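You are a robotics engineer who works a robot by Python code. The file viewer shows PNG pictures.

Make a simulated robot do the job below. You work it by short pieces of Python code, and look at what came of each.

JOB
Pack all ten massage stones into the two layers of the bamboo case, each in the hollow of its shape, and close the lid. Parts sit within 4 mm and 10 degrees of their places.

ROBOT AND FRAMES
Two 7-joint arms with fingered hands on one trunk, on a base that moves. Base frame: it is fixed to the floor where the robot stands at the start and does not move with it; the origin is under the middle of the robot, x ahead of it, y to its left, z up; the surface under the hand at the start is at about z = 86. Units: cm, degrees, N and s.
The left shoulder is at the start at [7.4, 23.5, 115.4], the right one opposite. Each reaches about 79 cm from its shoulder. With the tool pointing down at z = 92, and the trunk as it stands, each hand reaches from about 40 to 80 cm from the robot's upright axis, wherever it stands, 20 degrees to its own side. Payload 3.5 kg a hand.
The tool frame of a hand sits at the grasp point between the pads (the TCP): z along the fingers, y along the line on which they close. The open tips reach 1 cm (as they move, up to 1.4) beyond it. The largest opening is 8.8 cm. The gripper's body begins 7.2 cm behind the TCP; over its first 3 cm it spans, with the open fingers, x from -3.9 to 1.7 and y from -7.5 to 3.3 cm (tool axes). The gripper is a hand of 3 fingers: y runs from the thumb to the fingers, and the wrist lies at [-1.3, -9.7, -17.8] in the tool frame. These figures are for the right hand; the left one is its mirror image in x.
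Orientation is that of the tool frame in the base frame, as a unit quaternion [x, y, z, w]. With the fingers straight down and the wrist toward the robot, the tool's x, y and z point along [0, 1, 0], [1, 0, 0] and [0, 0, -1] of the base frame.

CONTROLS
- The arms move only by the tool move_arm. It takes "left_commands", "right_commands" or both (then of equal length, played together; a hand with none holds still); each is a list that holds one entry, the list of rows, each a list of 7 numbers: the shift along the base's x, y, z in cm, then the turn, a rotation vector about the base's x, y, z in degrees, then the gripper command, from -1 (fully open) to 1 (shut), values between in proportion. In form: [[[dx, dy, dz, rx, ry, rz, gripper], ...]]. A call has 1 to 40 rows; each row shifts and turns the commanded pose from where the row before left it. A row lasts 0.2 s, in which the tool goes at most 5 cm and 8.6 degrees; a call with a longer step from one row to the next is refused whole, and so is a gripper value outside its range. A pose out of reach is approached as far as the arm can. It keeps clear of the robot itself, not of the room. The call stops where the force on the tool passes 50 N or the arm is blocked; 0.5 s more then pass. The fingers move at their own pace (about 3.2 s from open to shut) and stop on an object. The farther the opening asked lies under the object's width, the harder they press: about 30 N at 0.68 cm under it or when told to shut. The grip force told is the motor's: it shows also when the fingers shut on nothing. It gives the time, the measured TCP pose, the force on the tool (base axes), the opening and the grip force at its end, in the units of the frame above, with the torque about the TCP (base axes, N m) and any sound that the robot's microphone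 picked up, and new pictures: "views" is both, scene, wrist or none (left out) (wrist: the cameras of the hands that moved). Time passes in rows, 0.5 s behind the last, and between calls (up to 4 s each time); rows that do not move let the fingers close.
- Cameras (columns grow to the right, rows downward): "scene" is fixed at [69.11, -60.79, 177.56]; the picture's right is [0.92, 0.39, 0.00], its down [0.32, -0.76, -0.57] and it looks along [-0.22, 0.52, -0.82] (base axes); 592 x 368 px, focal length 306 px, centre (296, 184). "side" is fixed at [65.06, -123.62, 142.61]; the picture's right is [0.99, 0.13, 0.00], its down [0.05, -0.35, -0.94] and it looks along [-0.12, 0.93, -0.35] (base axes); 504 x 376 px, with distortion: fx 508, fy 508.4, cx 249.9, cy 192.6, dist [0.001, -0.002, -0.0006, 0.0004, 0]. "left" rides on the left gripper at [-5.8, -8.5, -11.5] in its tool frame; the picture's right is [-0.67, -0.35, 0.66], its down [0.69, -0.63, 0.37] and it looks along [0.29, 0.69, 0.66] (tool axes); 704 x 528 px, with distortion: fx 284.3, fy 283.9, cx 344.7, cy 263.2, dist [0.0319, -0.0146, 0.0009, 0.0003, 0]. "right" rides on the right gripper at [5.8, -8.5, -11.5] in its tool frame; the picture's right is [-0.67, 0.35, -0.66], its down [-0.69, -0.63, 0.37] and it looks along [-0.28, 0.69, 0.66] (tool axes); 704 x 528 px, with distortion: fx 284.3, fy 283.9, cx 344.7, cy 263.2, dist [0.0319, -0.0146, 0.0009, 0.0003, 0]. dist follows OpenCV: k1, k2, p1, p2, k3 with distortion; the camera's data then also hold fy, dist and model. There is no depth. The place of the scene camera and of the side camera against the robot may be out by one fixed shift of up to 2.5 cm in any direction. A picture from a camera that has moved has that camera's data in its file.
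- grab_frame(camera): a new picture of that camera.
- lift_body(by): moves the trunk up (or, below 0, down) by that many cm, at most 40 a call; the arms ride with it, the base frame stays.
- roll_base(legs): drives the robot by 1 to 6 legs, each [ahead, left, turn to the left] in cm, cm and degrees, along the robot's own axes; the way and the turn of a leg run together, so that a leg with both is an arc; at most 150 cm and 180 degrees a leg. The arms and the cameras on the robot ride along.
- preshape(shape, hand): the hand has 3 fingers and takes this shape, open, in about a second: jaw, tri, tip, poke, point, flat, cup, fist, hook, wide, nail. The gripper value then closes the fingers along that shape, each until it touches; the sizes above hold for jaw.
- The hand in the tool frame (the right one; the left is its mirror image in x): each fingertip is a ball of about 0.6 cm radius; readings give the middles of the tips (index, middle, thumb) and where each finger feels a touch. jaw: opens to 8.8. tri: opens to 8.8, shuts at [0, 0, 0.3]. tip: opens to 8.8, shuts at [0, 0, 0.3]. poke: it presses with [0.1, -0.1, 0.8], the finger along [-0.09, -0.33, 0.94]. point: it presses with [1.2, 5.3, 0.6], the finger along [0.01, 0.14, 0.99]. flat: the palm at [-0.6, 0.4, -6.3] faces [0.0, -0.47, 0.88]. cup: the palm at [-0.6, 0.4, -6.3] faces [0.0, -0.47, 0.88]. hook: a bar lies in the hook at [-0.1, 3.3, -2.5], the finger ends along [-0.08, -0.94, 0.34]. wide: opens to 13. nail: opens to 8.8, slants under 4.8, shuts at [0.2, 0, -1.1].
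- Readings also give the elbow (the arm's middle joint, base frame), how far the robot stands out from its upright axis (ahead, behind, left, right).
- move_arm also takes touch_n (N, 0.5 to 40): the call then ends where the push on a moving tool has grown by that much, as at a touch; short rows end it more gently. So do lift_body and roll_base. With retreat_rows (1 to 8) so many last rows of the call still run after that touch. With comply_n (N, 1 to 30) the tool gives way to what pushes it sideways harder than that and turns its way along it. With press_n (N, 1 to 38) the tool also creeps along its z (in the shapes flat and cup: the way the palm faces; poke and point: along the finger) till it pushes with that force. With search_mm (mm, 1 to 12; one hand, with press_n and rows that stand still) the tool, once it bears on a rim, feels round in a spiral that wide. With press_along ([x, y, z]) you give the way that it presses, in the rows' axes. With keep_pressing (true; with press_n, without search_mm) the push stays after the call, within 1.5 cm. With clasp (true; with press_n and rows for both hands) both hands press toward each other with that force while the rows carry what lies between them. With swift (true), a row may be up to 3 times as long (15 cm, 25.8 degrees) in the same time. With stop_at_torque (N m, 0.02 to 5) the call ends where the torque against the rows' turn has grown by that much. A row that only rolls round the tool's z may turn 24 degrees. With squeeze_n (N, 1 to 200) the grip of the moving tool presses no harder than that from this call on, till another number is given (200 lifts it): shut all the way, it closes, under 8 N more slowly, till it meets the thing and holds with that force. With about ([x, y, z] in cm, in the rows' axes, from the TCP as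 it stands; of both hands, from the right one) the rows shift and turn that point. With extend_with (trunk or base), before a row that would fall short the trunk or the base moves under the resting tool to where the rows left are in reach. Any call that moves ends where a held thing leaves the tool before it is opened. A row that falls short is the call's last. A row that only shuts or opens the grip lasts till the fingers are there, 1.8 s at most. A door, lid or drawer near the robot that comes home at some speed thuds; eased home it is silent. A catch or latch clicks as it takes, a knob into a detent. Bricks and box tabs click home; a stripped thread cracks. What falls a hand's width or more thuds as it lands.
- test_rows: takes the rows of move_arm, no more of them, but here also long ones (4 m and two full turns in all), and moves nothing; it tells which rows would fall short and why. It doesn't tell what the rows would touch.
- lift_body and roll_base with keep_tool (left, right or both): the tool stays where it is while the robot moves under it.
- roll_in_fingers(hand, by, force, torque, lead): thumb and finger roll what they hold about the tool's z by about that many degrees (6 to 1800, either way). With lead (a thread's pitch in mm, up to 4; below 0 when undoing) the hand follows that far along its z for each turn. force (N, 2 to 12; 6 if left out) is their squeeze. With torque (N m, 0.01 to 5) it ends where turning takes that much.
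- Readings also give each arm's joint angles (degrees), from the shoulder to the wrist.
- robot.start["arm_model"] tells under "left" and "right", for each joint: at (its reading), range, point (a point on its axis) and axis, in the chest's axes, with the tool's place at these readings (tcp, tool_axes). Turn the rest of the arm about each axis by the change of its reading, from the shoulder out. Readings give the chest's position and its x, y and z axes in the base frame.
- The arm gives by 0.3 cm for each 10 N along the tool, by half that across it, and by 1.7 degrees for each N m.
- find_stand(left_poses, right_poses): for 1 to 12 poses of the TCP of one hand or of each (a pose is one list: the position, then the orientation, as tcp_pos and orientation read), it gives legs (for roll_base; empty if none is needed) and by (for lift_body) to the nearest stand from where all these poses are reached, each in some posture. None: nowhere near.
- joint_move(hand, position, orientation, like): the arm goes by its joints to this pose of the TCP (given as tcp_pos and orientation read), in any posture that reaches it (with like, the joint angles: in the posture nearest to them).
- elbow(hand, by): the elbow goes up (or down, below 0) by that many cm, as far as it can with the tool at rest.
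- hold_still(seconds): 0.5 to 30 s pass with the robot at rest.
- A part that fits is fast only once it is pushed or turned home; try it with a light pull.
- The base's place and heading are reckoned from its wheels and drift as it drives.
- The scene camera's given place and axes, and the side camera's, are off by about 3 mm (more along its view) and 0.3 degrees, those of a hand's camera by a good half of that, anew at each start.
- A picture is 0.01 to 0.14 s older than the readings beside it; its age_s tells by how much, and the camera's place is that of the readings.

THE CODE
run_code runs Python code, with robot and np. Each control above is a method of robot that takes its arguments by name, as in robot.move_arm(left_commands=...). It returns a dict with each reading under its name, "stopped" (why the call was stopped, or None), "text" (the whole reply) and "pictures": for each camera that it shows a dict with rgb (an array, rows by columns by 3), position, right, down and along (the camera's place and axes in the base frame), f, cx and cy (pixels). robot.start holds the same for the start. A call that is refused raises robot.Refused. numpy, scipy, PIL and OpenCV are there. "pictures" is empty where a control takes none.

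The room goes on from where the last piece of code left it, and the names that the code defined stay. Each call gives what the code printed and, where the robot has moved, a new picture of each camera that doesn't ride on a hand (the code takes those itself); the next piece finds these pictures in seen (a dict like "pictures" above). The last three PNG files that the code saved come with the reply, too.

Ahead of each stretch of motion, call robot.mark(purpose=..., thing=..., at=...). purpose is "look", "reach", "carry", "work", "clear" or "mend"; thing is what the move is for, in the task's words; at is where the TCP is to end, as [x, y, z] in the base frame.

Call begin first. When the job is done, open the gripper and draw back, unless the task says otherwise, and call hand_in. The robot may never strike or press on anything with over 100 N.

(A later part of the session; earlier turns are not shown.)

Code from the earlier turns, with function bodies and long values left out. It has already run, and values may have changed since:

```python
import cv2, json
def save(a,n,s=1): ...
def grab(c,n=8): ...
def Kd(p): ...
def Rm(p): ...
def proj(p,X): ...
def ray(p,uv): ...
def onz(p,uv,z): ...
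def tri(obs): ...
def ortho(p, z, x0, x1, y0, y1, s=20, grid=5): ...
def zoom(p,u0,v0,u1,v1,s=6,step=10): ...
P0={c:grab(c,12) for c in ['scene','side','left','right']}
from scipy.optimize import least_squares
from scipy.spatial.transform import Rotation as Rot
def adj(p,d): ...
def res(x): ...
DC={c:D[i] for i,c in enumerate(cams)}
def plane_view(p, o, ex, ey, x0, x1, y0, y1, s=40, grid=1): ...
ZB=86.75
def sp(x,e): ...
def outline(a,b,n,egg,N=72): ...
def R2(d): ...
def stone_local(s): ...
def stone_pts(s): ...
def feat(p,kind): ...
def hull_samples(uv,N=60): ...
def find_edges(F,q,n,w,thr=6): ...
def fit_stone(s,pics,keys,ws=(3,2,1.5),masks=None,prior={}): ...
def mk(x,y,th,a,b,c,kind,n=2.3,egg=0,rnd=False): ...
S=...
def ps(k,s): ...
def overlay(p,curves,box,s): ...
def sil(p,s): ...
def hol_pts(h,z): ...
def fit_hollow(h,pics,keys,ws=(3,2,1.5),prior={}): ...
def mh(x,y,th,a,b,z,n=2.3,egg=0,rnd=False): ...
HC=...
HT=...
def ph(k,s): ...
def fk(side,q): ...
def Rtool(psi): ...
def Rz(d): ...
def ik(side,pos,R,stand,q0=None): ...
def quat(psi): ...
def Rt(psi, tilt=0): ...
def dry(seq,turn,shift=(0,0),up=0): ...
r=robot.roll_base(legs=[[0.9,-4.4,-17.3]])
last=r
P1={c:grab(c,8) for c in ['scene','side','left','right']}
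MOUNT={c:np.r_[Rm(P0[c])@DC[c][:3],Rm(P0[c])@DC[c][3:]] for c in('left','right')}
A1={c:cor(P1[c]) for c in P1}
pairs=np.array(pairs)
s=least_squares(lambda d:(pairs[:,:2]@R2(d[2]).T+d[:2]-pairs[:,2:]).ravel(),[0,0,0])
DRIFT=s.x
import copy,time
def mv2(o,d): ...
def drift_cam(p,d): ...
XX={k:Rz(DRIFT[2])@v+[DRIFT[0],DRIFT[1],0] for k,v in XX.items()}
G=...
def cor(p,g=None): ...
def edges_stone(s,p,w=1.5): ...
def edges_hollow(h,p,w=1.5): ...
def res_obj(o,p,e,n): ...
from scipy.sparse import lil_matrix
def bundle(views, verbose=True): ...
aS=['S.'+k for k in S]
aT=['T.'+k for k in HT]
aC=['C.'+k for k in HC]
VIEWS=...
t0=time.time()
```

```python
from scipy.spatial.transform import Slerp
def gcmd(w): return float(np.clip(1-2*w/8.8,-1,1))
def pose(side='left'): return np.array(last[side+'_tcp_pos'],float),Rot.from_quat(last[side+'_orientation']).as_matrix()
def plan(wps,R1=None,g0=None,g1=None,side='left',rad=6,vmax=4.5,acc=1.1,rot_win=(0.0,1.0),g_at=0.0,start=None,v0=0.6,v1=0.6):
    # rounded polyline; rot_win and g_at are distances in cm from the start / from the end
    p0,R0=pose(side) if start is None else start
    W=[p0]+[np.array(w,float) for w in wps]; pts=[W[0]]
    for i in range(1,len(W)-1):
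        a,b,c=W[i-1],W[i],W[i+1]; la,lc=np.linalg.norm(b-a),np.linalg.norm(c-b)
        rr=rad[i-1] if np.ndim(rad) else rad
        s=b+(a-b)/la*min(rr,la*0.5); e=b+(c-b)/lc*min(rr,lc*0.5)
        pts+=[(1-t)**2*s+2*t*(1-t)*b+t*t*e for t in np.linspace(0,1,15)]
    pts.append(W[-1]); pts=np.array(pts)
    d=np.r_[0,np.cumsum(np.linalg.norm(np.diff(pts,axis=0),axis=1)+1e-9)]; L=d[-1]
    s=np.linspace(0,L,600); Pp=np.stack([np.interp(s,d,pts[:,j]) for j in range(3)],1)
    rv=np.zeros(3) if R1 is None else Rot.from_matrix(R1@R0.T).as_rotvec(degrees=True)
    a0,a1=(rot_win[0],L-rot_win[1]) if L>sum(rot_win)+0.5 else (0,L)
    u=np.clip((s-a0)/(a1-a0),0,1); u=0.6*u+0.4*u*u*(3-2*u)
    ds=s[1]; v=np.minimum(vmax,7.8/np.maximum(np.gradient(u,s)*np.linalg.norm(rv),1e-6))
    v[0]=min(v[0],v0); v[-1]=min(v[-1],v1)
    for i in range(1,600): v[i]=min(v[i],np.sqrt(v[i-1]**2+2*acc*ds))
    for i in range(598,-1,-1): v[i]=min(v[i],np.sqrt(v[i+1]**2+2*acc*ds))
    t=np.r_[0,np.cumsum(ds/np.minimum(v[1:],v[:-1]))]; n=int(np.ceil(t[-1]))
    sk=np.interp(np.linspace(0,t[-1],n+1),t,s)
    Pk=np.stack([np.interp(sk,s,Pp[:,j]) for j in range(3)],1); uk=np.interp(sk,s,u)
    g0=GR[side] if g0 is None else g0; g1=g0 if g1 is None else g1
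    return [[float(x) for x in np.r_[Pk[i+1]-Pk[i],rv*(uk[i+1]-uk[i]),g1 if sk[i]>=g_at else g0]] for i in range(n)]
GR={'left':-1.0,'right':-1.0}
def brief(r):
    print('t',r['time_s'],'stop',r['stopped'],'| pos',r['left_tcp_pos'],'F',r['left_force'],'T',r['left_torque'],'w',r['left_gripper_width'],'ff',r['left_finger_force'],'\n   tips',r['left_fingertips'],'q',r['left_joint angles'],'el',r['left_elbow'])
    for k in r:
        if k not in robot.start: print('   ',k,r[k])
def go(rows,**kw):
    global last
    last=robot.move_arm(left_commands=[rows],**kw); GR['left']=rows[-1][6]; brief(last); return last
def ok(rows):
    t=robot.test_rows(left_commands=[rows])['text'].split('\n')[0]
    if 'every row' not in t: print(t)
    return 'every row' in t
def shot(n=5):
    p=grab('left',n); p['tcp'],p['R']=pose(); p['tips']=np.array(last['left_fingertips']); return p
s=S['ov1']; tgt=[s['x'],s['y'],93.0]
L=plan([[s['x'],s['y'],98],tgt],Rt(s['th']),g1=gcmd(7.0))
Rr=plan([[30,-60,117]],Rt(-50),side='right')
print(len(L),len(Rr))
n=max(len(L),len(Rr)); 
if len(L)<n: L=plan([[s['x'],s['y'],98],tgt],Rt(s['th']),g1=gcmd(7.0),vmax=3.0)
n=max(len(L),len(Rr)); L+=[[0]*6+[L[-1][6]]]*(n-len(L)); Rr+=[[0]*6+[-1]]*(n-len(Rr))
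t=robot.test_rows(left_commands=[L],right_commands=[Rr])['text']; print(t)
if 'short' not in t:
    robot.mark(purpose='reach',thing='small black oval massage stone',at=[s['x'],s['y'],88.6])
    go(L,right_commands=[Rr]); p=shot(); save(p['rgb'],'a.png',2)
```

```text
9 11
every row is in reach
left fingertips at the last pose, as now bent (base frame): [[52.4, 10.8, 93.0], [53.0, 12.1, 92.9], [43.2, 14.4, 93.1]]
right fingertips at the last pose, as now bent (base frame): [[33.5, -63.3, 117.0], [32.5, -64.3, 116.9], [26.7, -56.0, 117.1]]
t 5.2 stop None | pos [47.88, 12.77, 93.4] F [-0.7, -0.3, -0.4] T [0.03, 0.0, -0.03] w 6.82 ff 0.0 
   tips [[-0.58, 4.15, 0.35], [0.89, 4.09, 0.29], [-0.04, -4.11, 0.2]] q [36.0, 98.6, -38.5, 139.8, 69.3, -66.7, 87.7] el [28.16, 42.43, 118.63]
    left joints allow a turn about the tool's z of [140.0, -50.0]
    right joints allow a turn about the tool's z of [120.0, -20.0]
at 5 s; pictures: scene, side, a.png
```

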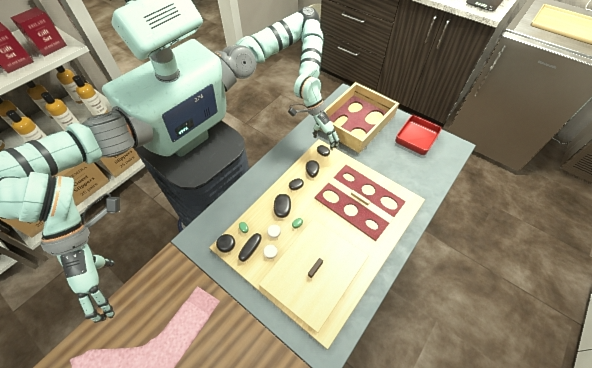

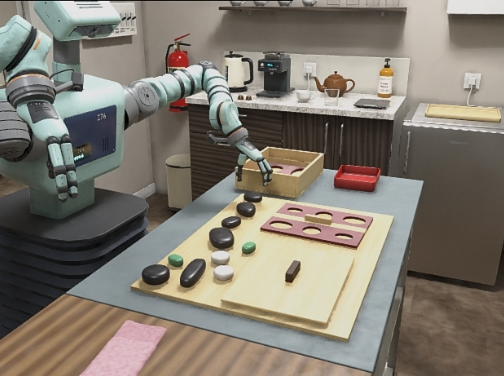

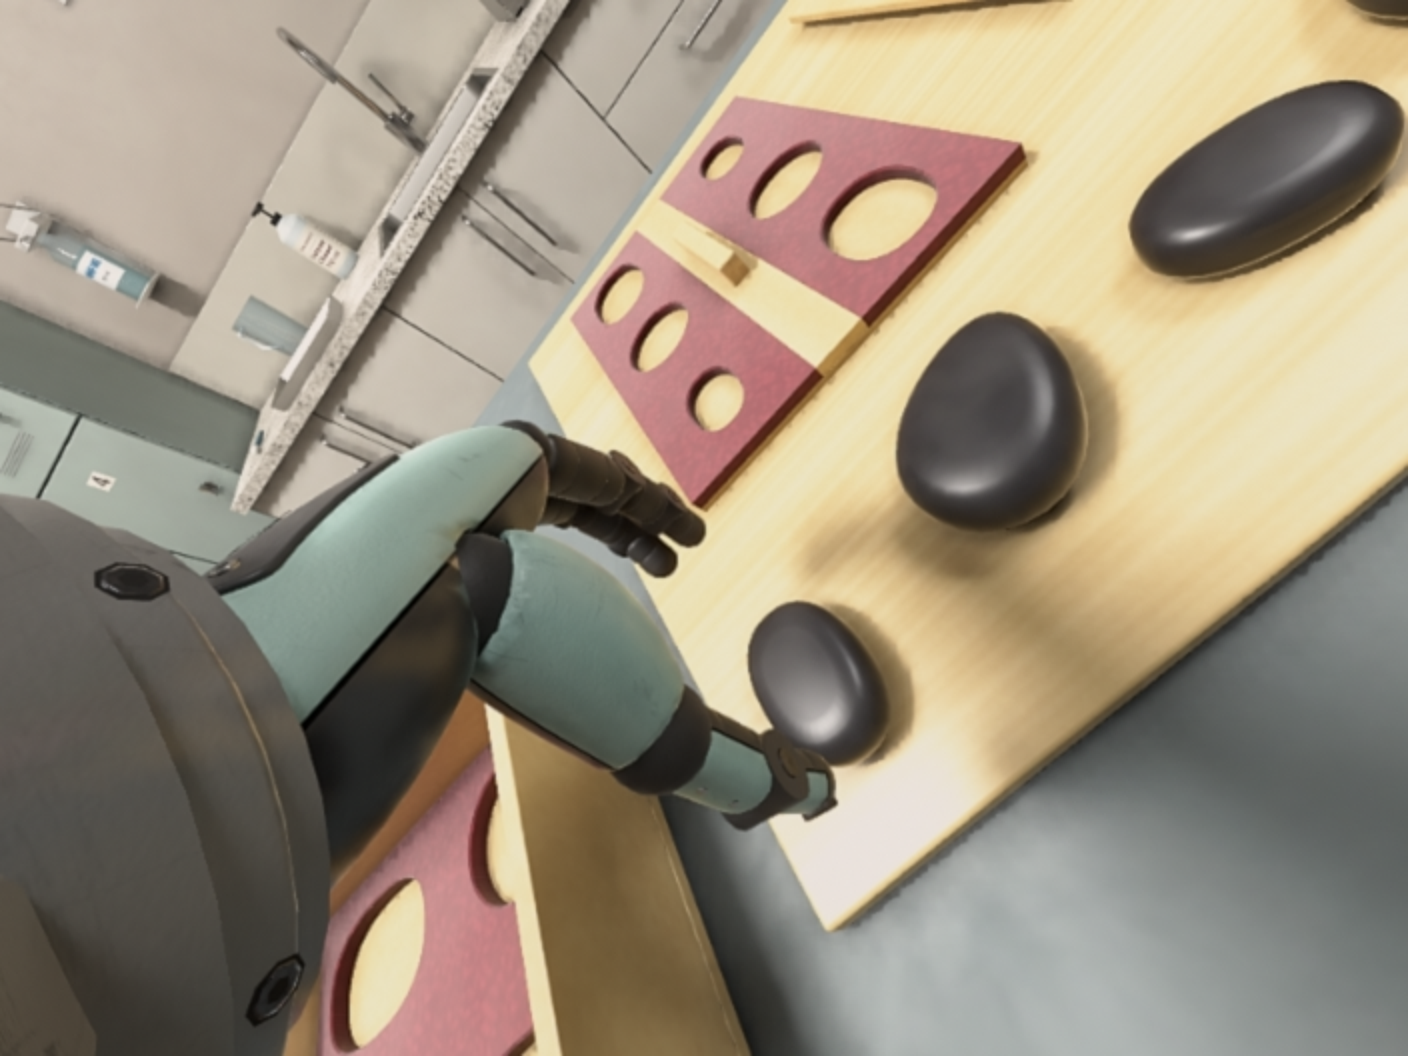

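```python
R_s=Rot.from_quat(robot.start['left_orientation']).as_matrix()
CAMt=R_s.T@(P0['left']['position']-robot.start['left_tcp_pos']); CAMR=Rm(P0['left'])@R_s
print(CAMt,CAMR)
def tcp_of(p):
    R=Rm(p).T@CAMR; return p['position']-R@CAMt,R
print(tcp_of(p),pose())
def capsule(mask,p,a,b,ra,rb):
    t,R=tcp_of(p)
    for s_ in np.linspace(0,1,10):
        c=t+R@(np.array(a)*(1-s_)+np.array(b)*s_); r=ra*(1-s_)+rb*s_
        uv=proj(p,c+SPH*r); cv2.fillConvexPoly(mask,cv2.convexHull(uv.astype(np.int32)),1)
SPH=np.random.RandomState(0).randn(200,3); SPH/=np.linalg.norm(SPH,axis=1)[:,None]
def handmask(p):
    m=np.zeros(p['rgb'].shape[:2],np.uint8)
    cv2.fillPoly(m,[np.array([(0,240),(200,215),(270,205),(285,260),(240,350),(170,440),(150,528),(0,528)])],1)
    i,mi,th=p['tips']
    for tp in (i,mi):
        pip=np.array([tp[0]*1.3,2.9+tp[1]*0.48,-2.9]); capsule(m,p,tp,pip,0.9,1.0); capsule(m,p,pip,[tp[0]*1.5,2.5,-6.5],1,1.1)
    j=np.array([-0.1,-2.3+th[1]*0.47,-2.0]); k=np.array([-0.2,-2.9+th[1]*0.2,-4.5])
    capsule(m,p,th,j,0.85,0.95); capsule(m,p,j,k,0.95,1.0); capsule(m,p,k,[-0.6,-2.6,-7.0],1.1,1.55)
    return m
p['mask']=handmask(p)
def show(p,objs=(),name='a.png',box=(200,0,704,528),s=2.5,extra=()):
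    q=cor(p); cs=[]
    for o in objs: cs+=[sil(q,o)] if 'kind' in o else [proj(q,hol_pts(o,o['z']))]
    cs+=[proj(q,e) for e in extra]
    im=overlay(q,cs,box,s)
    if 'mask' in p:
        for c in cv2.findContours(p['mask'],cv2.RETR_EXTERNAL,cv2.CHAIN_APPROX_SIMPLE)[0]:
            cv2.polylines(im,[((c.reshape(-1,2)-box[:2])*s).astype(np.int32)],True,(255,0,255),1)
    if name: save(im,name)
    return im
VIEWS.append((p,['S.ov1','S.egg','S.ov2']+aT))
show(p,[S['ov1'],S['egg'],S['ov2']]+list(HT.values()),'b.png')
bundle(VIEWS,False); bundle(VIEWS)
show(p,[S['ov1'],S['egg'],S['ov2']]+list(HT.values())+list(HC.values()));
```

```text
[ -5.79  -8.46 -11.57] [[-0.67 -0.35  0.66]
 [ 0.69 -0.63  0.37]
 [ 0.29  0.7   0.66]]
(array([47.84, 12.76, 93.37]), array([[ 0.32,  0.95,  0.  ],
       [ 0.95, -0.32, -0.01],
       [-0.01,  0.  , -1.  ]])) (array([47.88, 12.77, 93.4 ]), array([[ 0.32,  0.95,  0.  ],
       [ 0.95, -0.32, -0.  ],
       [-0.  ,  0.  , -1.  ]]))
med 0.10721309070338073
left [-0.05 -0.01  0.08 -0.05  0.18  0.22]
right [ 0.02  0.06 -0.07  0.08  0.02 -0.01]
scene [ 0.17 -0.13 -1.2  -0.26 -0.03  0.32]
side [ 0.62 -0.17 -0.76 -0.16 -0.02  0.15]
drift [-0.06  0.07  0.35]
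view 2 [-0.01  0.    0.02 -0.05  0.   -0.07]
view 3 [ 0.01 -0.    0.   -0.03 -0.08 -0.02]
view 4 [ 0.    0.01 -0.02  0.02 -0.02  0.05]
view 5 [-0.02  0.01 -0.    0.05  0.05  0.04]
view 6 [ 0.02 -0.01 -0.01  0.07  0.07 -0.04]
C.big x=60.56 y=38.63 th=-106.04 a=4.50 b=3.02 z=87.79 d=0.78 n=2.47 egg=0.00
C.egg x=51.52 y=41.19 th=-105.85 a=3.73 b=2.65 z=87.79 d=0.78 n=1.99 egg=0.20
C.long x=48.31 y=30.08 th=-105.96 a=5.08 b=1.94 z=87.79 d=0.78 n=2.80 egg=0.00
C.rnd x=57.37 y=27.49 th=0.55 a=3.02 b=3.02 z=87.79 d=0.78 n=2.00 egg=0.00
S.big x=44.20 y=-15.06 th=-68.20 a=4.34 b=2.86 c=1.40 n=2.51 egg=0.00 m=3.29 z0=86.88
S.egg x=47.64 y=3.17 th=-64.06 a=3.57 b=2.44 c=1.42 n=2.04 egg=0.22 m=3.32 z0=86.88
S.g1 x=51.40 y=-18.89 th=64.64 a=1.97 b=1.27 c=1.13 n=2.31 egg=0.00 m=2.85 z0=86.88
S.g2 x=36.27 y=-27.23 th=-33.79 a=1.97 b=1.27 c=1.13 n=2.31 egg=0.00 m=2.85 z0=86.88
S.long x=41.52 y=-32.31 th=82.59 a=4.95 b=1.76 c=1.43 n=2.84 egg=0.00 m=3.17 z0=86.88
S.ov1 x=48.05 y=13.04 th=-18.62 a=2.75 b=1.96 c=1.11 n=2.33 egg=0.00 m=3.35 z0=86.88
S.ov2 x=44.87 y=-5.19 th=53.34 a=2.75 b=1.96 c=1.11 n=2.33 egg=0.00 m=3.35 z0=86.88
S.rnd x=34.05 y=-34.26 th=0.55 a=2.85 b=2.85 c=1.45 n=2.00 egg=0.00 m=3.17 z0=86.88
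S.w1 x=45.75 y=-24.48 th=0.55 a=2.11 b=2.11 c=1.16 n=2.00 egg=0.00 m=2.80 z0=86.88
S.w2 x=47.76 y=-31.04 th=0.55 a=2.11 b=2.11 c=1.16 n=2.00 egg=0.00 m=2.80 z0=86.88
T.gF x=73.37 y=-9.52 th=-17.02 a=2.16 b=1.45 z=87.95 d=0.60 n=2.27 egg=0.00
T.gN x=60.69 y=5.29 th=-16.68 a=2.16 b=1.45 z=87.95 d=0.60 n=2.27 egg=0.00
T.oF x=76.39 y=0.62 th=-16.07 a=2.97 b=2.15 z=87.95 d=0.60 n=2.25 egg=0.00
T.oN x=57.68 y=-4.85 th=-17.71 a=2.97 b=2.15 z=87.95 d=0.60 n=2.25 egg=0.00
T.wL x=68.54 y=2.95 th=0.55 a=2.31 b=2.31 z=87.95 d=0.60 n=2.00 egg=0.00
T.wR x=65.53 y=-7.18 th=0.55 a=2.31 b=2.31 z=87.95 d=0.60 n=2.00 egg=0.00
at 5 s; pictures: b.png, a.png
```

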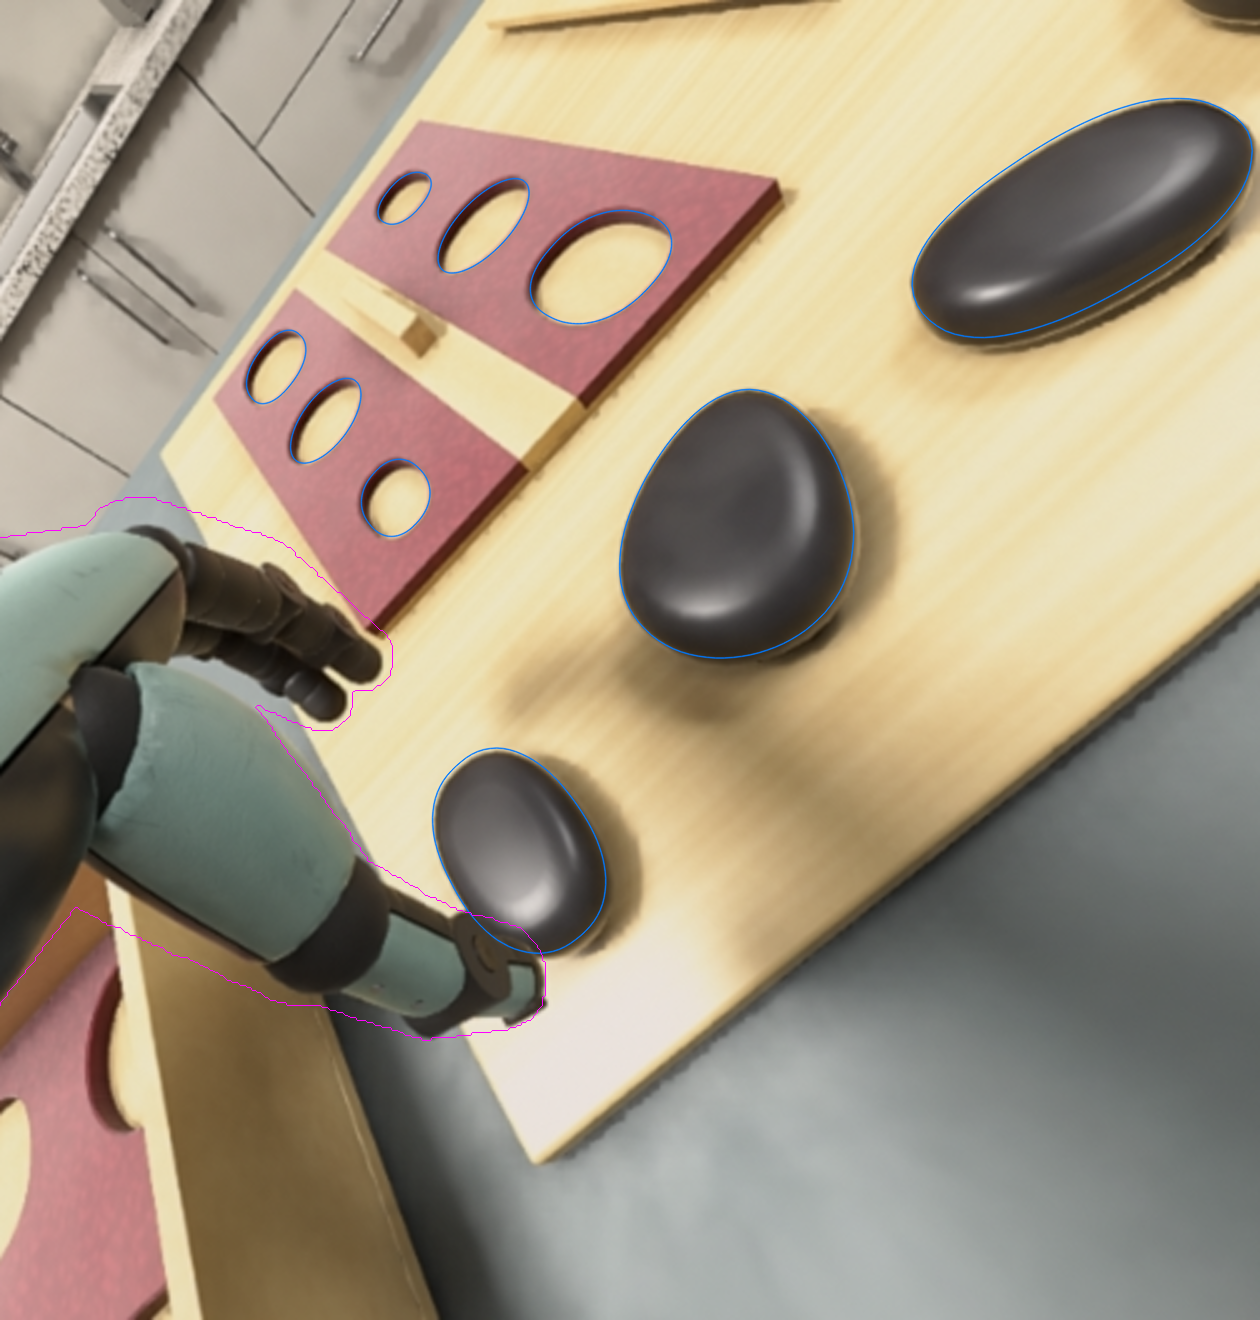

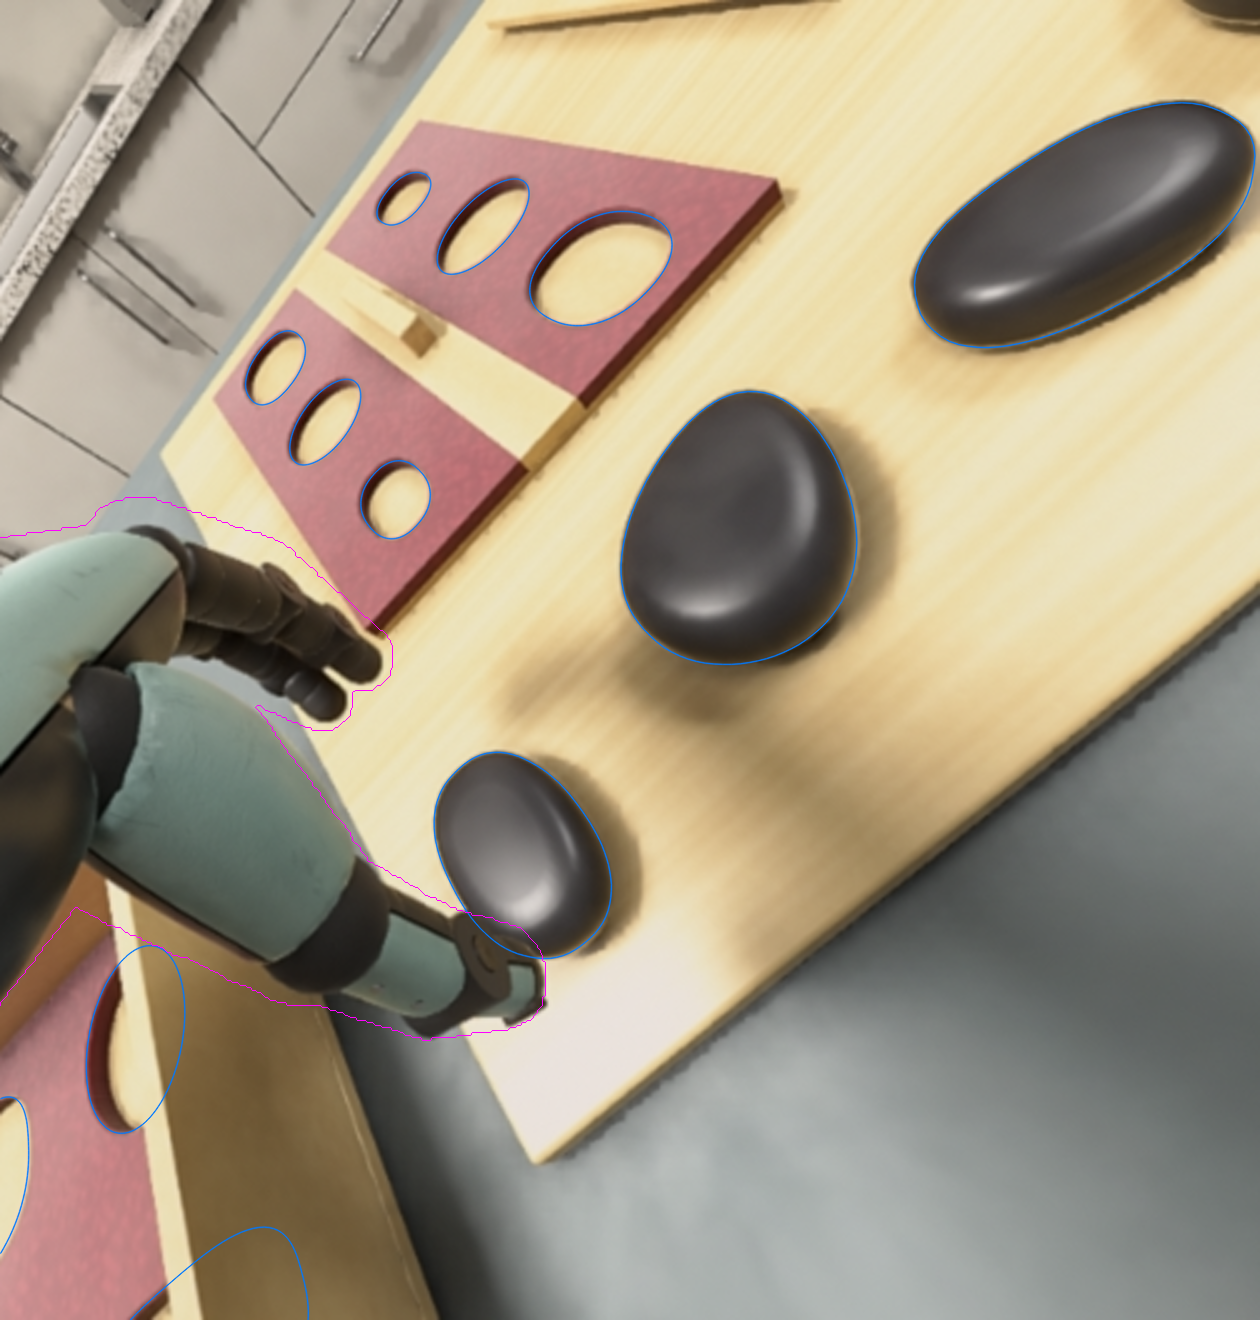

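```python
print(last['chest position'],last['chest axes'],last['robot x, y, heading'],last['right_tcp_pos'])
def grasp_pose(s,psi,h,tilt=0):
    R=Rt(psi,tilt); tp=np.array(last['left_fingertips']); c=(tp[0]+tp[1])/4+tp[2]/2
    return np.array([s['x'],s['y'],s['z0']+h])-R@c,R
tg,R=grasp_pose(S['ov1'],S['ov1']['th'],1.25); print(tg)
r=go(plan([tg],R,vmax=1.6),touch_n=5)
if r['stopped'] is None and np.linalg.norm(pose()[0]-tg)<0.22:
    r=go([[0]*6+[1.0]],squeeze_n=12); print(r['text'])
p=shot(); p['mask']=handmask(p); show(p,[S['ov1'],S['egg']]);
```

```text
[1.71, -4.88, 114.61] [[0.9453, -0.2925, -0.1442], [0.2956, 0.9553, 0.0001], [0.1377, -0.0428, 0.9896]] [0.18, -4.28, -17.4] [29.92, -59.94, 117.31]
[48.03 12.98 88.39]
t 7.7 stop None | pos [48.21, 12.91, 88.16] F [0.2, 0.2, 0.3] T [0.01, 0.02, 0.04] w 6.82 ff 0.1 
   tips [[-0.58, 4.15, 0.35], [0.89, 4.09, 0.29], [-0.04, -4.11, 0.2]] q [30.7, 92.3, -41.9, 136.8, 58.5, -66.1, 89.1] el [28.58, 42.72, 114.83]
    left joints allow a turn about the tool's z of [30.0, -50.0]
at 8 s; pictures: scene, side, a.png
```

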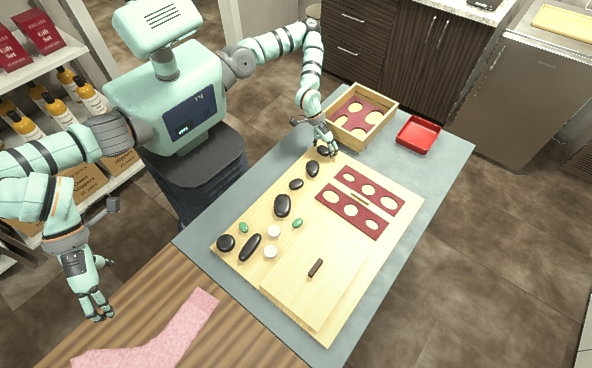

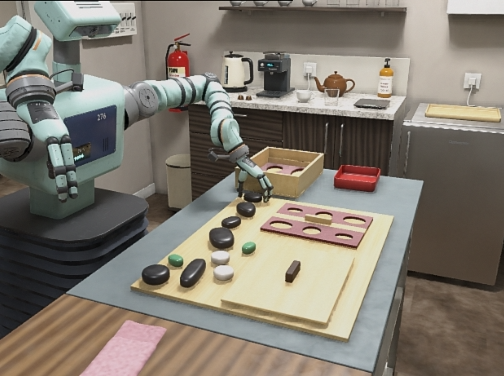

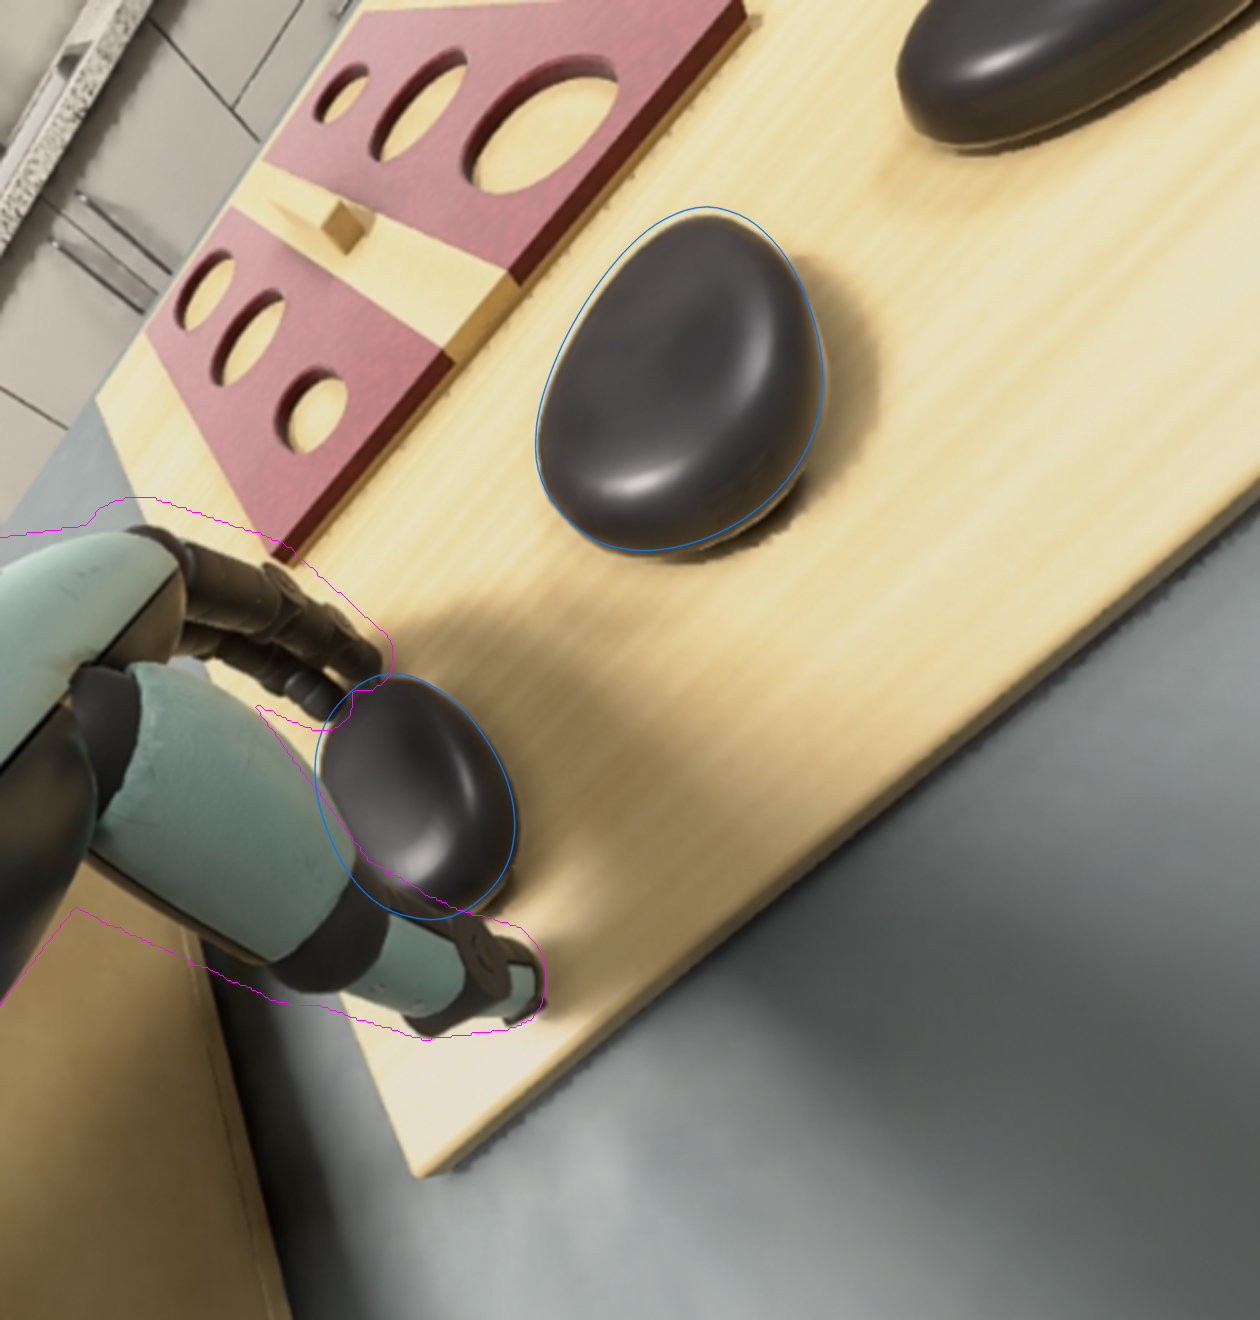

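```python
import inspect
DD={'S':S,'C':HC,'T':HT}
def locate(p,ns,sig=(0.15,0.25)):
    d=np.zeros(6); q0=cor(p)
    for w in (4,2,1.5):
        q=adj(q0,d); E=[]
        for n_ in ns:
            o=DD[n_[0]][n_[2:]]; e=(edges_stone if n_[0]=='S' else edges_hollow)(o,q,w if n_[0]!='S' else w/2)
            if e: E.append((o,)+e)
        r=least_squares(lambda x:np.concatenate([res_obj(o,adj(q0,x),e,n) for o,e,n in E]+[x[:3]/sig[0]*0.5,x[3:]/sig[1]*0.5]),d,loss='soft_l1',f_scale=0.4); d=r.x
    return d,np.median(np.abs(r.fun)),len(r.fun)
print(tcp_of(p)[0],pose()[0],last['left_orientation'],Rot.from_matrix(R).as_quat())
print(locate(p,['S.ov1','S.egg','S.ov2']+aT))
p_g1=p
for v in VIEWS[2:]: print(locate(*v))
def fk_tcp(r):
    a,Rr,_=fk('left',r['left_joint angles']); return np.array(r['chest axes']).T@a+r['chest position']
print(fk_tcp(last))
r=robot.test_rows(left_commands=[[[0,0,0,0,0,0,GR['left']]]]); print(r['text']); print(pose()[0]+np.array(last['left_fingertips'])@pose()[1].T)
```

```text
[47.98 13.2  88.16] [48.21 12.91 88.16] [0.811, 0.586, -0.001, -0.002] [0.81 0.58 0.   0.  ]
(array([-0.02,  0.01,  0.2 ,  0.02,  0.05, -0.12]), np.float64(0.2007557691244699), 308)
(array([ 0.01,  0.02,  0.04, -0.07,  0.04, -0.08]), np.float64(0.09038042071949803), 387)
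(array([ 0.01,  0.01,  0.  , -0.06, -0.09, -0.02]), np.float64(0.10506483600360639), 470)
(array([-0.04,  0.04, -0.05, -0.02, -0.09,  0.05]), np.float64(0.10046526294013347), 365)
(array([-0.03,  0.01, -0.02,  0.05,  0.02,  0.04]), np.float64(0.11838077542404335), 365)
(array([-0.02,  0.01,  0.01,  0.11,  0.05, -0.08]), np.float64(0.14086387499789943), 350)
[47.77 13.16 88.48]
every row is in reach
left fingertips at the last pose, as now bent (base frame): [[51.8, 11.3, 87.9], [52.3, 12.6, 87.9], [44.2, 14.3, 88.0]]
[[51.97 11.06 87.79]
 [52.37 12.47 87.85]
 [44.29 14.16 87.98]]
at 8 s; pictures: scene, side
```

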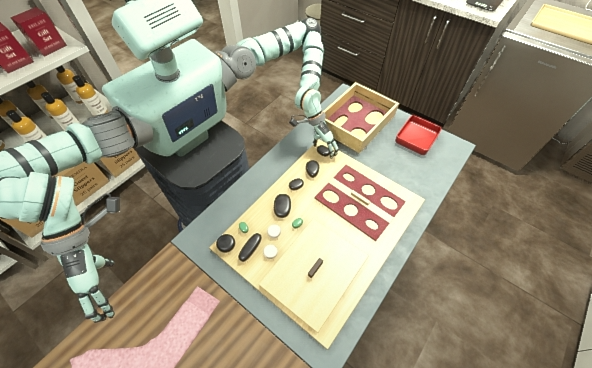

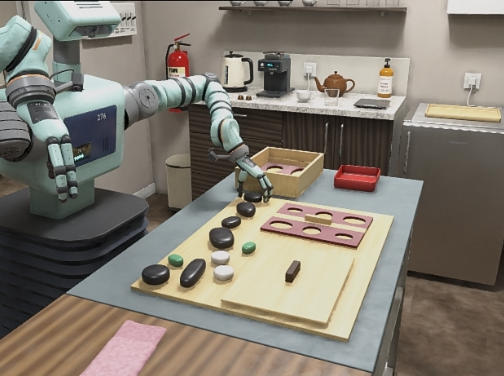

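```python
for i in range(3):
    r=robot.grab_frame(camera='left'); q=r['pictures']['left']; print(tcp_of(q)[0],q['age_s'],r['text'],r['taken'])
p=shot(); p['mask']=handmask(p); print(locate(p,['S.ov1','S.egg','S.ov2']+aT))
def aim():
    # where the next rows would start from, as test_rows tells it
    import re
    acc=[]; rs=np.random.RandomState(1)
    for k in range(5):
        d=np.ones(3)*(k-2)*0.02
        t=robot.test_rows(left_commands=[[list(map(float,d))+[0,0,0,GR['left']]]])['text']
        tp=np.array(json.loads(re.search(r'left fingertips.*?(\[\[.*?\]\])',t).group(1)))
        acc.append((tp-np.array(last['left_fingertips'])@pose()[1].T).mean(0)-d)
    return np.mean(acc,0)
print(aim())
```

```text
[47.98 13.2  88.16] 0.028 taken 
[47.98 13.2  88.16] 0.028 taken 
[47.98 13.2  88.16] 0.028 taken 
(array([-0.02,  0.01,  0.2 ,  0.02,  0.05, -0.11]), np.float64(0.2016857527889897), 309)
[48.11 13.1  88.21]
at 8 s; pictures: scene, side
```

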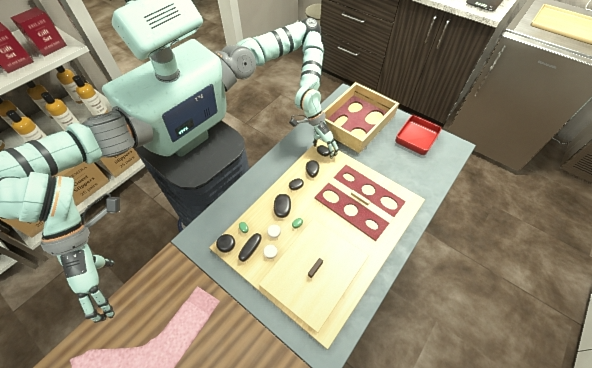

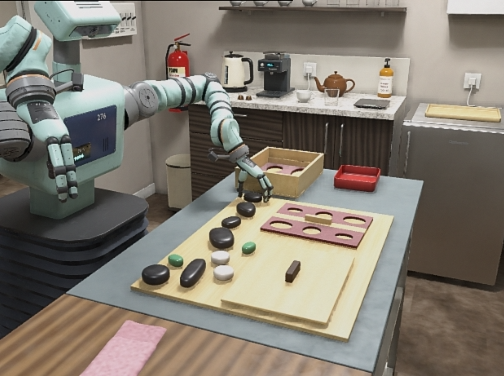

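```python
VIEWS.append((p,['S.ov1','S.egg','S.ov2']+aT))
r=go([[0]*6+[1.0]],squeeze_n=12); print(r['text'])
p=shot(); p['mask']=handmask(p); print(tcp_of(p)[0],locate(p,['S.egg','S.ov2']+aT),aim()); show(p,[S['ov1'],S['egg']]);
```

```text
t 9.3 stop None | pos [48.22, 12.91, 88.17] F [0.4, -0.2, -0.1] T [0.01, 0.0, 0.06] w 4.82 ff 12.0 
   tips [[-0.52, 3.18, 0.3], [0.88, 2.99, 0.25], [-0.07, -3.07, 0.37]] q [30.7, 92.3, -41.9, 136.8, 58.5, -66.1, 89.0] el [28.58, 42.72, 114.83]
    left_mean force [0.15, 0.01, 0.09]
    left_touch [[-0.54, 2.79, 0.29], [0.69, 2.57, 0.25], [-0.18, -2.67, 0.32]]
    right_mean force [-0.09, 0.01, 0.17]
    left joints allow a turn about the tool's z of [30.0, -50.0]
time_s: 9.3
left_tcp_pos: [48.22, 12.91, 88.17]
left_orientation: [0.811, 0.586, -0.001, -0.002]
left_force: [0.4, -0.2, -0.1]
left_mean force: [0.15, 0.01, 0.09]
left_torque: [0.01, 0.0, 0.06]
left_gripper_width: 4.82
left_finger_force: 12.0
left_shape: jaw
left_fingertips: [[-0.52, 3.18, 0.3], [0.88, 2.99, 0.25], [-0.07, -3.07, 0.37]]
left_touch: [[-0.54, 2.79, 0.29], [0.69, 2.57, 0.25], [-0.18, -2.67, 0.32]]
left_joint angles: [30.7, 92.3, -41.9, 136.8, 58.5, -66.1, 89.0]
left_elbow: [28.58, 42.72, 114.83]
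right_tcp_pos: [29.91, -59.94, 117.26]
right_orientation: [0.94, 0.342, -0.002, 0.001]
right_force: [0.0, -0.4, -0.3]
right_mean force: [-0.09, 0.01, 0.17]
right_torque: [-0.01, 0.02, 0.03]
right_gripper_width: 8.76
right_finger_force: 0.1
right_shape: jaw
right_fingertips: [[0.51, 4.9, 0.23], [-0.92, 5.01, 0.34], [-0.06, -4.97, 0.13]]
right_joint angles: [123.6, 108.0, -90.9, 111.9, -130.7, 105.2, -153.3]
right_elbow: [-4.61, -57.06, 126.61]
left joints allow a turn about the tool's z of: [30.0, -50.0]
trunk travel left (down, up): [-22.3, 23.2]
robot x, y, heading: [0.18, -4.28, -17.4]
stands out: [50.1, 25.7, 60.3, 58.8]
chest position: [1.72, -4.88, 114.61]
chest axes: [[0.9453, -0.2924, -0.1442], [0.2955, 0.9553, 0.0001], [0.1378, -0.0427, 0.9895]]
[47.98 13.19 88.16] (array([-0.02,  0.01,  0.19,  0.  ,  0.03, -0.11]), np.float64(0.19323005421858852), 287) [48.08 13.1  88.2 ]
at 9 s; pictures: scene, side, a.png
```

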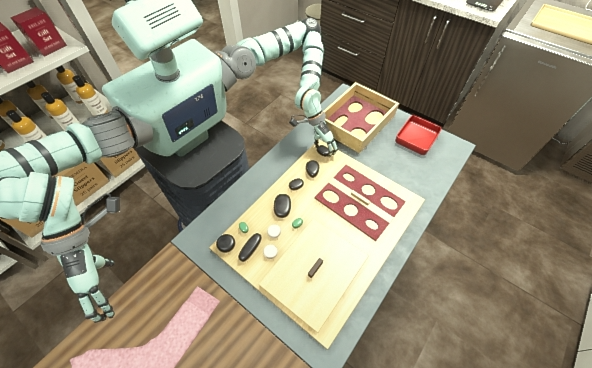

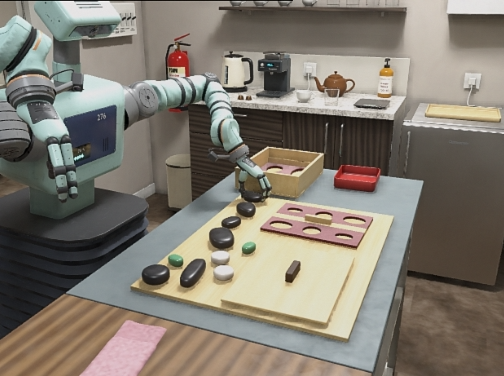

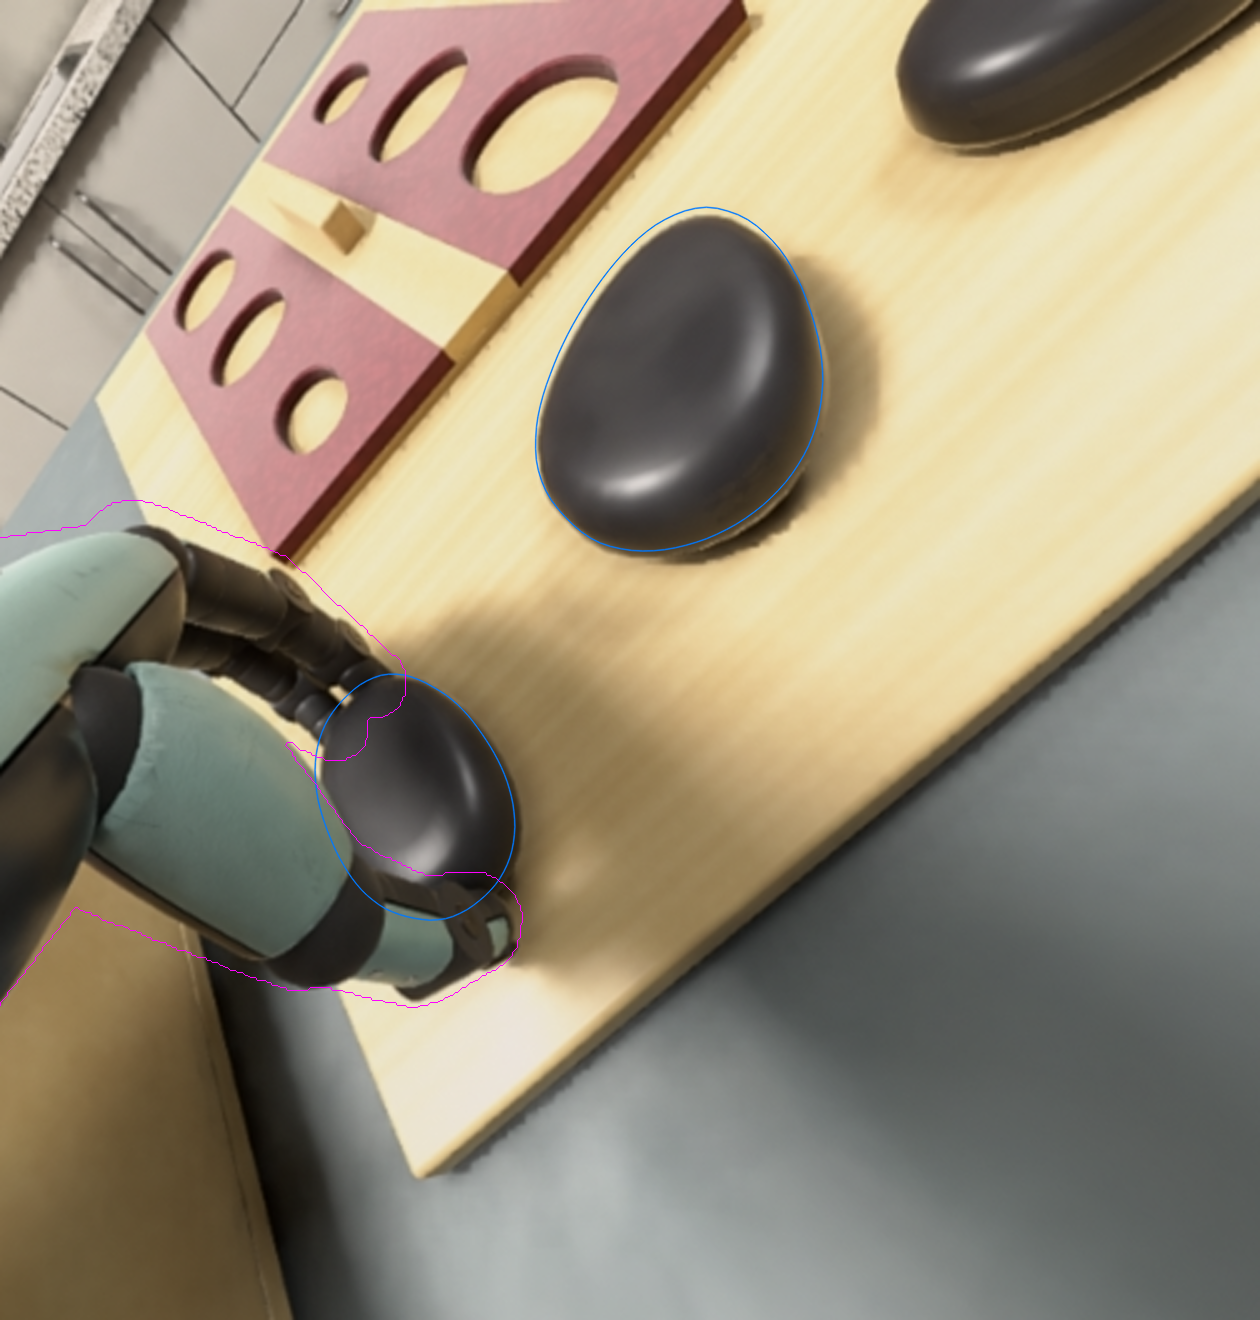

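```python
def line_obs(q,p,a,b,inside,F,w,N=14,thr=10):
    # a,b: 3D ends; F rises from inside to outside
    X=a+np.linspace(0.06,0.94,N)[:,None]*(b-a); uv=proj(q,X); u2=proj(q,X+(b-a)*1e-3); ui=proj(q,X+inside*0.05)
    H,W=F.shape; Xc=(X-q['position'])@Rm(q).T
    good=(uv[:,0]>6)&(uv[:,0]<W-7)&(uv[:,1]>6)&(uv[:,1]<H-7)&(Xc[:,2]>3)
    if good.sum()<2: return None
    X,uv,u2,ui=X[good],uv[good],u2[good],ui[good]
    t=u2-uv; n=np.c_[t[:,1],-t[:,0]]; n/=np.linalg.norm(n,axis=1)[:,None]; n*=-np.sign(((ui-uv)*n).sum(1))[:,None]
    e,okk=find_edges(F,uv,n,w,thr)
    if 'mask' in p:
        ii=np.clip(np.round(e).astype(int),0,[W-1,H-1]); okk&=p['mask'][ii[:,1],ii[:,0]]==0
    if okk.sum()<2: return None
    return np.linalg.norm(X[okk]-a,axis=1)/np.linalg.norm(b-a),e[okk],n[okk]
def tray_lines(T_):
    u=np.r_[R2(T_['th'])[:,0],0]; v=np.r_[R2(T_['th'])[:,1],0]; c=np.array([T_['x'],T_['y'],T_['z']]); L,W,s=T_['L'],T_['W'],T_['s']; out=[]
    for g in (1,-1):
        out.append((c-u*L+v*s*g,c+u*L+v*s*g,v*g,False)); out.append((c-u*L+v*W*g,c+u*L+v*W*g,-v*g,True))
        for h in (1,-1): out.append((c+u*L*h+v*s*g,c+u*L*h+v*W*g,-u*h,True))
    return out
def tray_obs(T_,q,p,w):
    F=p['rgb'][...,1].astype(np.float32); E=[]
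    for j,(a,b,ins,ext) in enumerate(tray_lines(T_)):
        if ext and (q['position']-a)@ins<0.3: continue
        o=line_obs(q,p,a,b,ins,F,w,N=int(np.linalg.norm(b-a)*1.2))
        if o: E.append((j,)+o)
    return E
def lines_res(LL,q,E): return [((proj(q,LL[j][0]+t[:,None]*(LL[j][1]-LL[j][0]))-e)*n).sum(1) for j,t,e,n in E]
cen=np.mean([[h['x'],h['y']] for h in HT.values()],0)
TR=dict(x=cen[0],y=cen[1],th=-16.55,z=87.95,L=12.25,W=9.25,s=1.35)
def fit_tray(T_,qs,keys,ws=(3,1.5)):
    T_=dict(T_)
    for w in ws:
        EE=[(q,tray_obs(T_,q,q,w)) for q in qs]
        r=least_squares(lambda x:np.concatenate(sum([lines_res(tray_lines({**T_,**dict(zip(keys,x))}),q,E) for q,E in EE],[])),[T_[k] for k in keys],loss='soft_l1',f_scale=0.4); T_.update(zip(keys,map(float,r.x)))
    return T_,np.median(np.abs(r.fun)),len(r.fun)
qs=[adj(cor(v[0]),locate(*v)[0]) for v in VIEWS[2:]]
TR,m,n=fit_tray(TR,qs,['x','y','th','z','L','W','s']); print({k:round(v,2) for k,v in TR.items()},m,n)
def locate(p,ns,sig=(0.15,0.25)):
    d=np.zeros(6); q0=cor(p)
    for w in (6,3,1.5):
        q=adj(q0,d); E=[]; LE=[]
        for n_ in ns:
            if n_=='tray': LE.append((tray_lines(TR),tray_obs(TR,q,p,w))); continue
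            if n_=='case': LE.append((case_lines(CS),case_obs(CS,q,p,w))); continue
            o=DD[n_[0]][n_[2:]]; e=(edges_stone if n_[0]=='S' else edges_hollow)(o,q,max(w/2,1))
            if e: E.append((o,)+e)
        r=least_squares(lambda x:np.concatenate([res_obj(o,adj(q0,x),e,n) for o,e,n in E]+sum([lines_res(LL,adj(q0,x),e) for LL,e in LE],[])+[x[:3]/sig[0]*0.5,x[3:]/sig[1]*0.5]),d,loss='soft_l1',f_scale=0.4); d=r.x
    return d,round(float(np.median(np.abs(r.fun))),2),len(r.fun)
def look(ns):
    p=shot(); p['mask']=handmask(p); d,m,n=locate(p,ns); t,R=tcp_of(p)
    dR=Rot.from_rotvec(d[3:],degrees=True).as_matrix(); p['q']=adj(cor(p),d)
    p['Rl']=dR@R; p['tl']=p['position']+d[:3]-p['Rl']@CAMt; p['aim']=aim(); p['ns']=list(ns)
    print('look: read',p['tcp'],'cam',t,'located',p['tl'],'aim',p['aim'],'d',d,m,n); LOOKS.append(p); return p
LOOKS=[]
def show(p,objs=(),name='a.png',box=(200,0,704,528),s=2.2,extra=()):
    q=p.get('q',None) or cor(p); cs=[]
    for o in objs: cs+=[sil(q,o)] if 'kind' in o else [proj(q,hol_pts(o,o['z']))]
    cs+=[proj(q,e) for e in extra]; im=overlay(q,cs,box,s)
    if name: save(im,name)
    return im
def psi_of(R): return np.degrees(np.arctan2(R[1,1],R[0,1]))
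def inhand(p,s): return dict(c=p['Rl'].T@(np.array([s['x'],s['y'],s['z0']+s['c']])-p['tl']),dth=s['th']-psi_of(p['Rl']),s=s)
def held(p,ih):
    c=p['tl']+p['Rl']@ih['c']; return {**ih['s'],'x':c[0],'y':c[1],'z0':c[2]-ih['s']['c'],'th':psi_of(p['Rl'])+ih['dth']}
def place_pose(ih,h,psi_near,tilt=0):
    psi=psi_near if h['round'] else psi_near+((h['th']-ih['dth']-psi_near+90)%180-90)
    R=Rt(psi,tilt); return np.array([h['x'],h['y'],h['z']-h['d']+ih['s']['c']])-R@ih['c'],R
for h in HT.values(): h['th']=TR['th']
p=look(['S.egg','S.ov2','tray']+aT)
s=fit_stone(S['ov1'],[p['q']],['x','y','th'],ws=(1.5,1),prior={k:(S['ov1'][k],v) for k,v in(('x',0.1),('y',0.1),('th',2))}); ps('now',s)
IH=inhand(p,s); print(IH['c'],IH['dth'])
tg,R=place_pose(IH,HT['oF'],-16); a=p['aim']
rows=plan([a+[0,0,5],tg+[0,0,4.5],tg+[0,0,1.8]],R,start=(a,p['R']))
if ok(rows):
    robot.mark(purpose='carry',thing='small black oval massage stone',at=tg.tolist())
    go(rows); p=look(['tray','T.gF','T.wR','T.wL']); print(tg); show(p,[held(p,IH)]+list(HT.values()))
```

```text
{'x': 65.94, 'y': -1.78, 'th': -16.6, 'z': 88.02, 'L': 13.41, 'W': 9.28, 's': 1.3} 0.10047014402066254 646
look: read [48.22 12.91 88.17] cam [47.98 13.19 88.16] located [47.96 13.17 88.35] aim [48.08 13.1  88.2 ] d [-0.02 -0.02  0.19  0.01  0.02 -0.04] 0.17 386
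now x=47.98 y=13.02 th=-17.67 a=2.75 b=1.96 c=1.11 n=2.33 egg=0.00 m=3.35 z0=86.88 rms=0.27 ne=29.00
[-0.14  0.07  0.36] 0.6667284919823508
t 12.3 stop None | pos [76.37, 0.86, 90.6] F [-0.7, -0.5, -0.5] T [-0.01, -0.02, -0.02] w 4.86 ff 12.1 
   tips [[-0.52, 3.18, 0.3], [0.88, 2.99, 0.25], [-0.07, -3.07, 0.37]] q [71.1, 44.0, -46.9, 56.6, 73.3, -69.0, 44.1] el [43.34, 20.85, 108.01]
    left_touch [[-0.56, 2.68, 0.29], [0.68, 2.62, 0.3], [-0.14, -2.8, 0.36]]
    left joints allow a turn about the tool's z of [40.0, -60.0]
look: read [76.37  0.86 90.6 ] cam [76.35  0.84 90.58] located [76.3   0.93 90.7 ] aim [76.36  0.79 90.63] d [-0.06  0.08  0.11  0.06 -0.05  0.01] 0.2 132
[76.36  0.77 88.82]
at 12 s; pictures: scene, side, a.png
```

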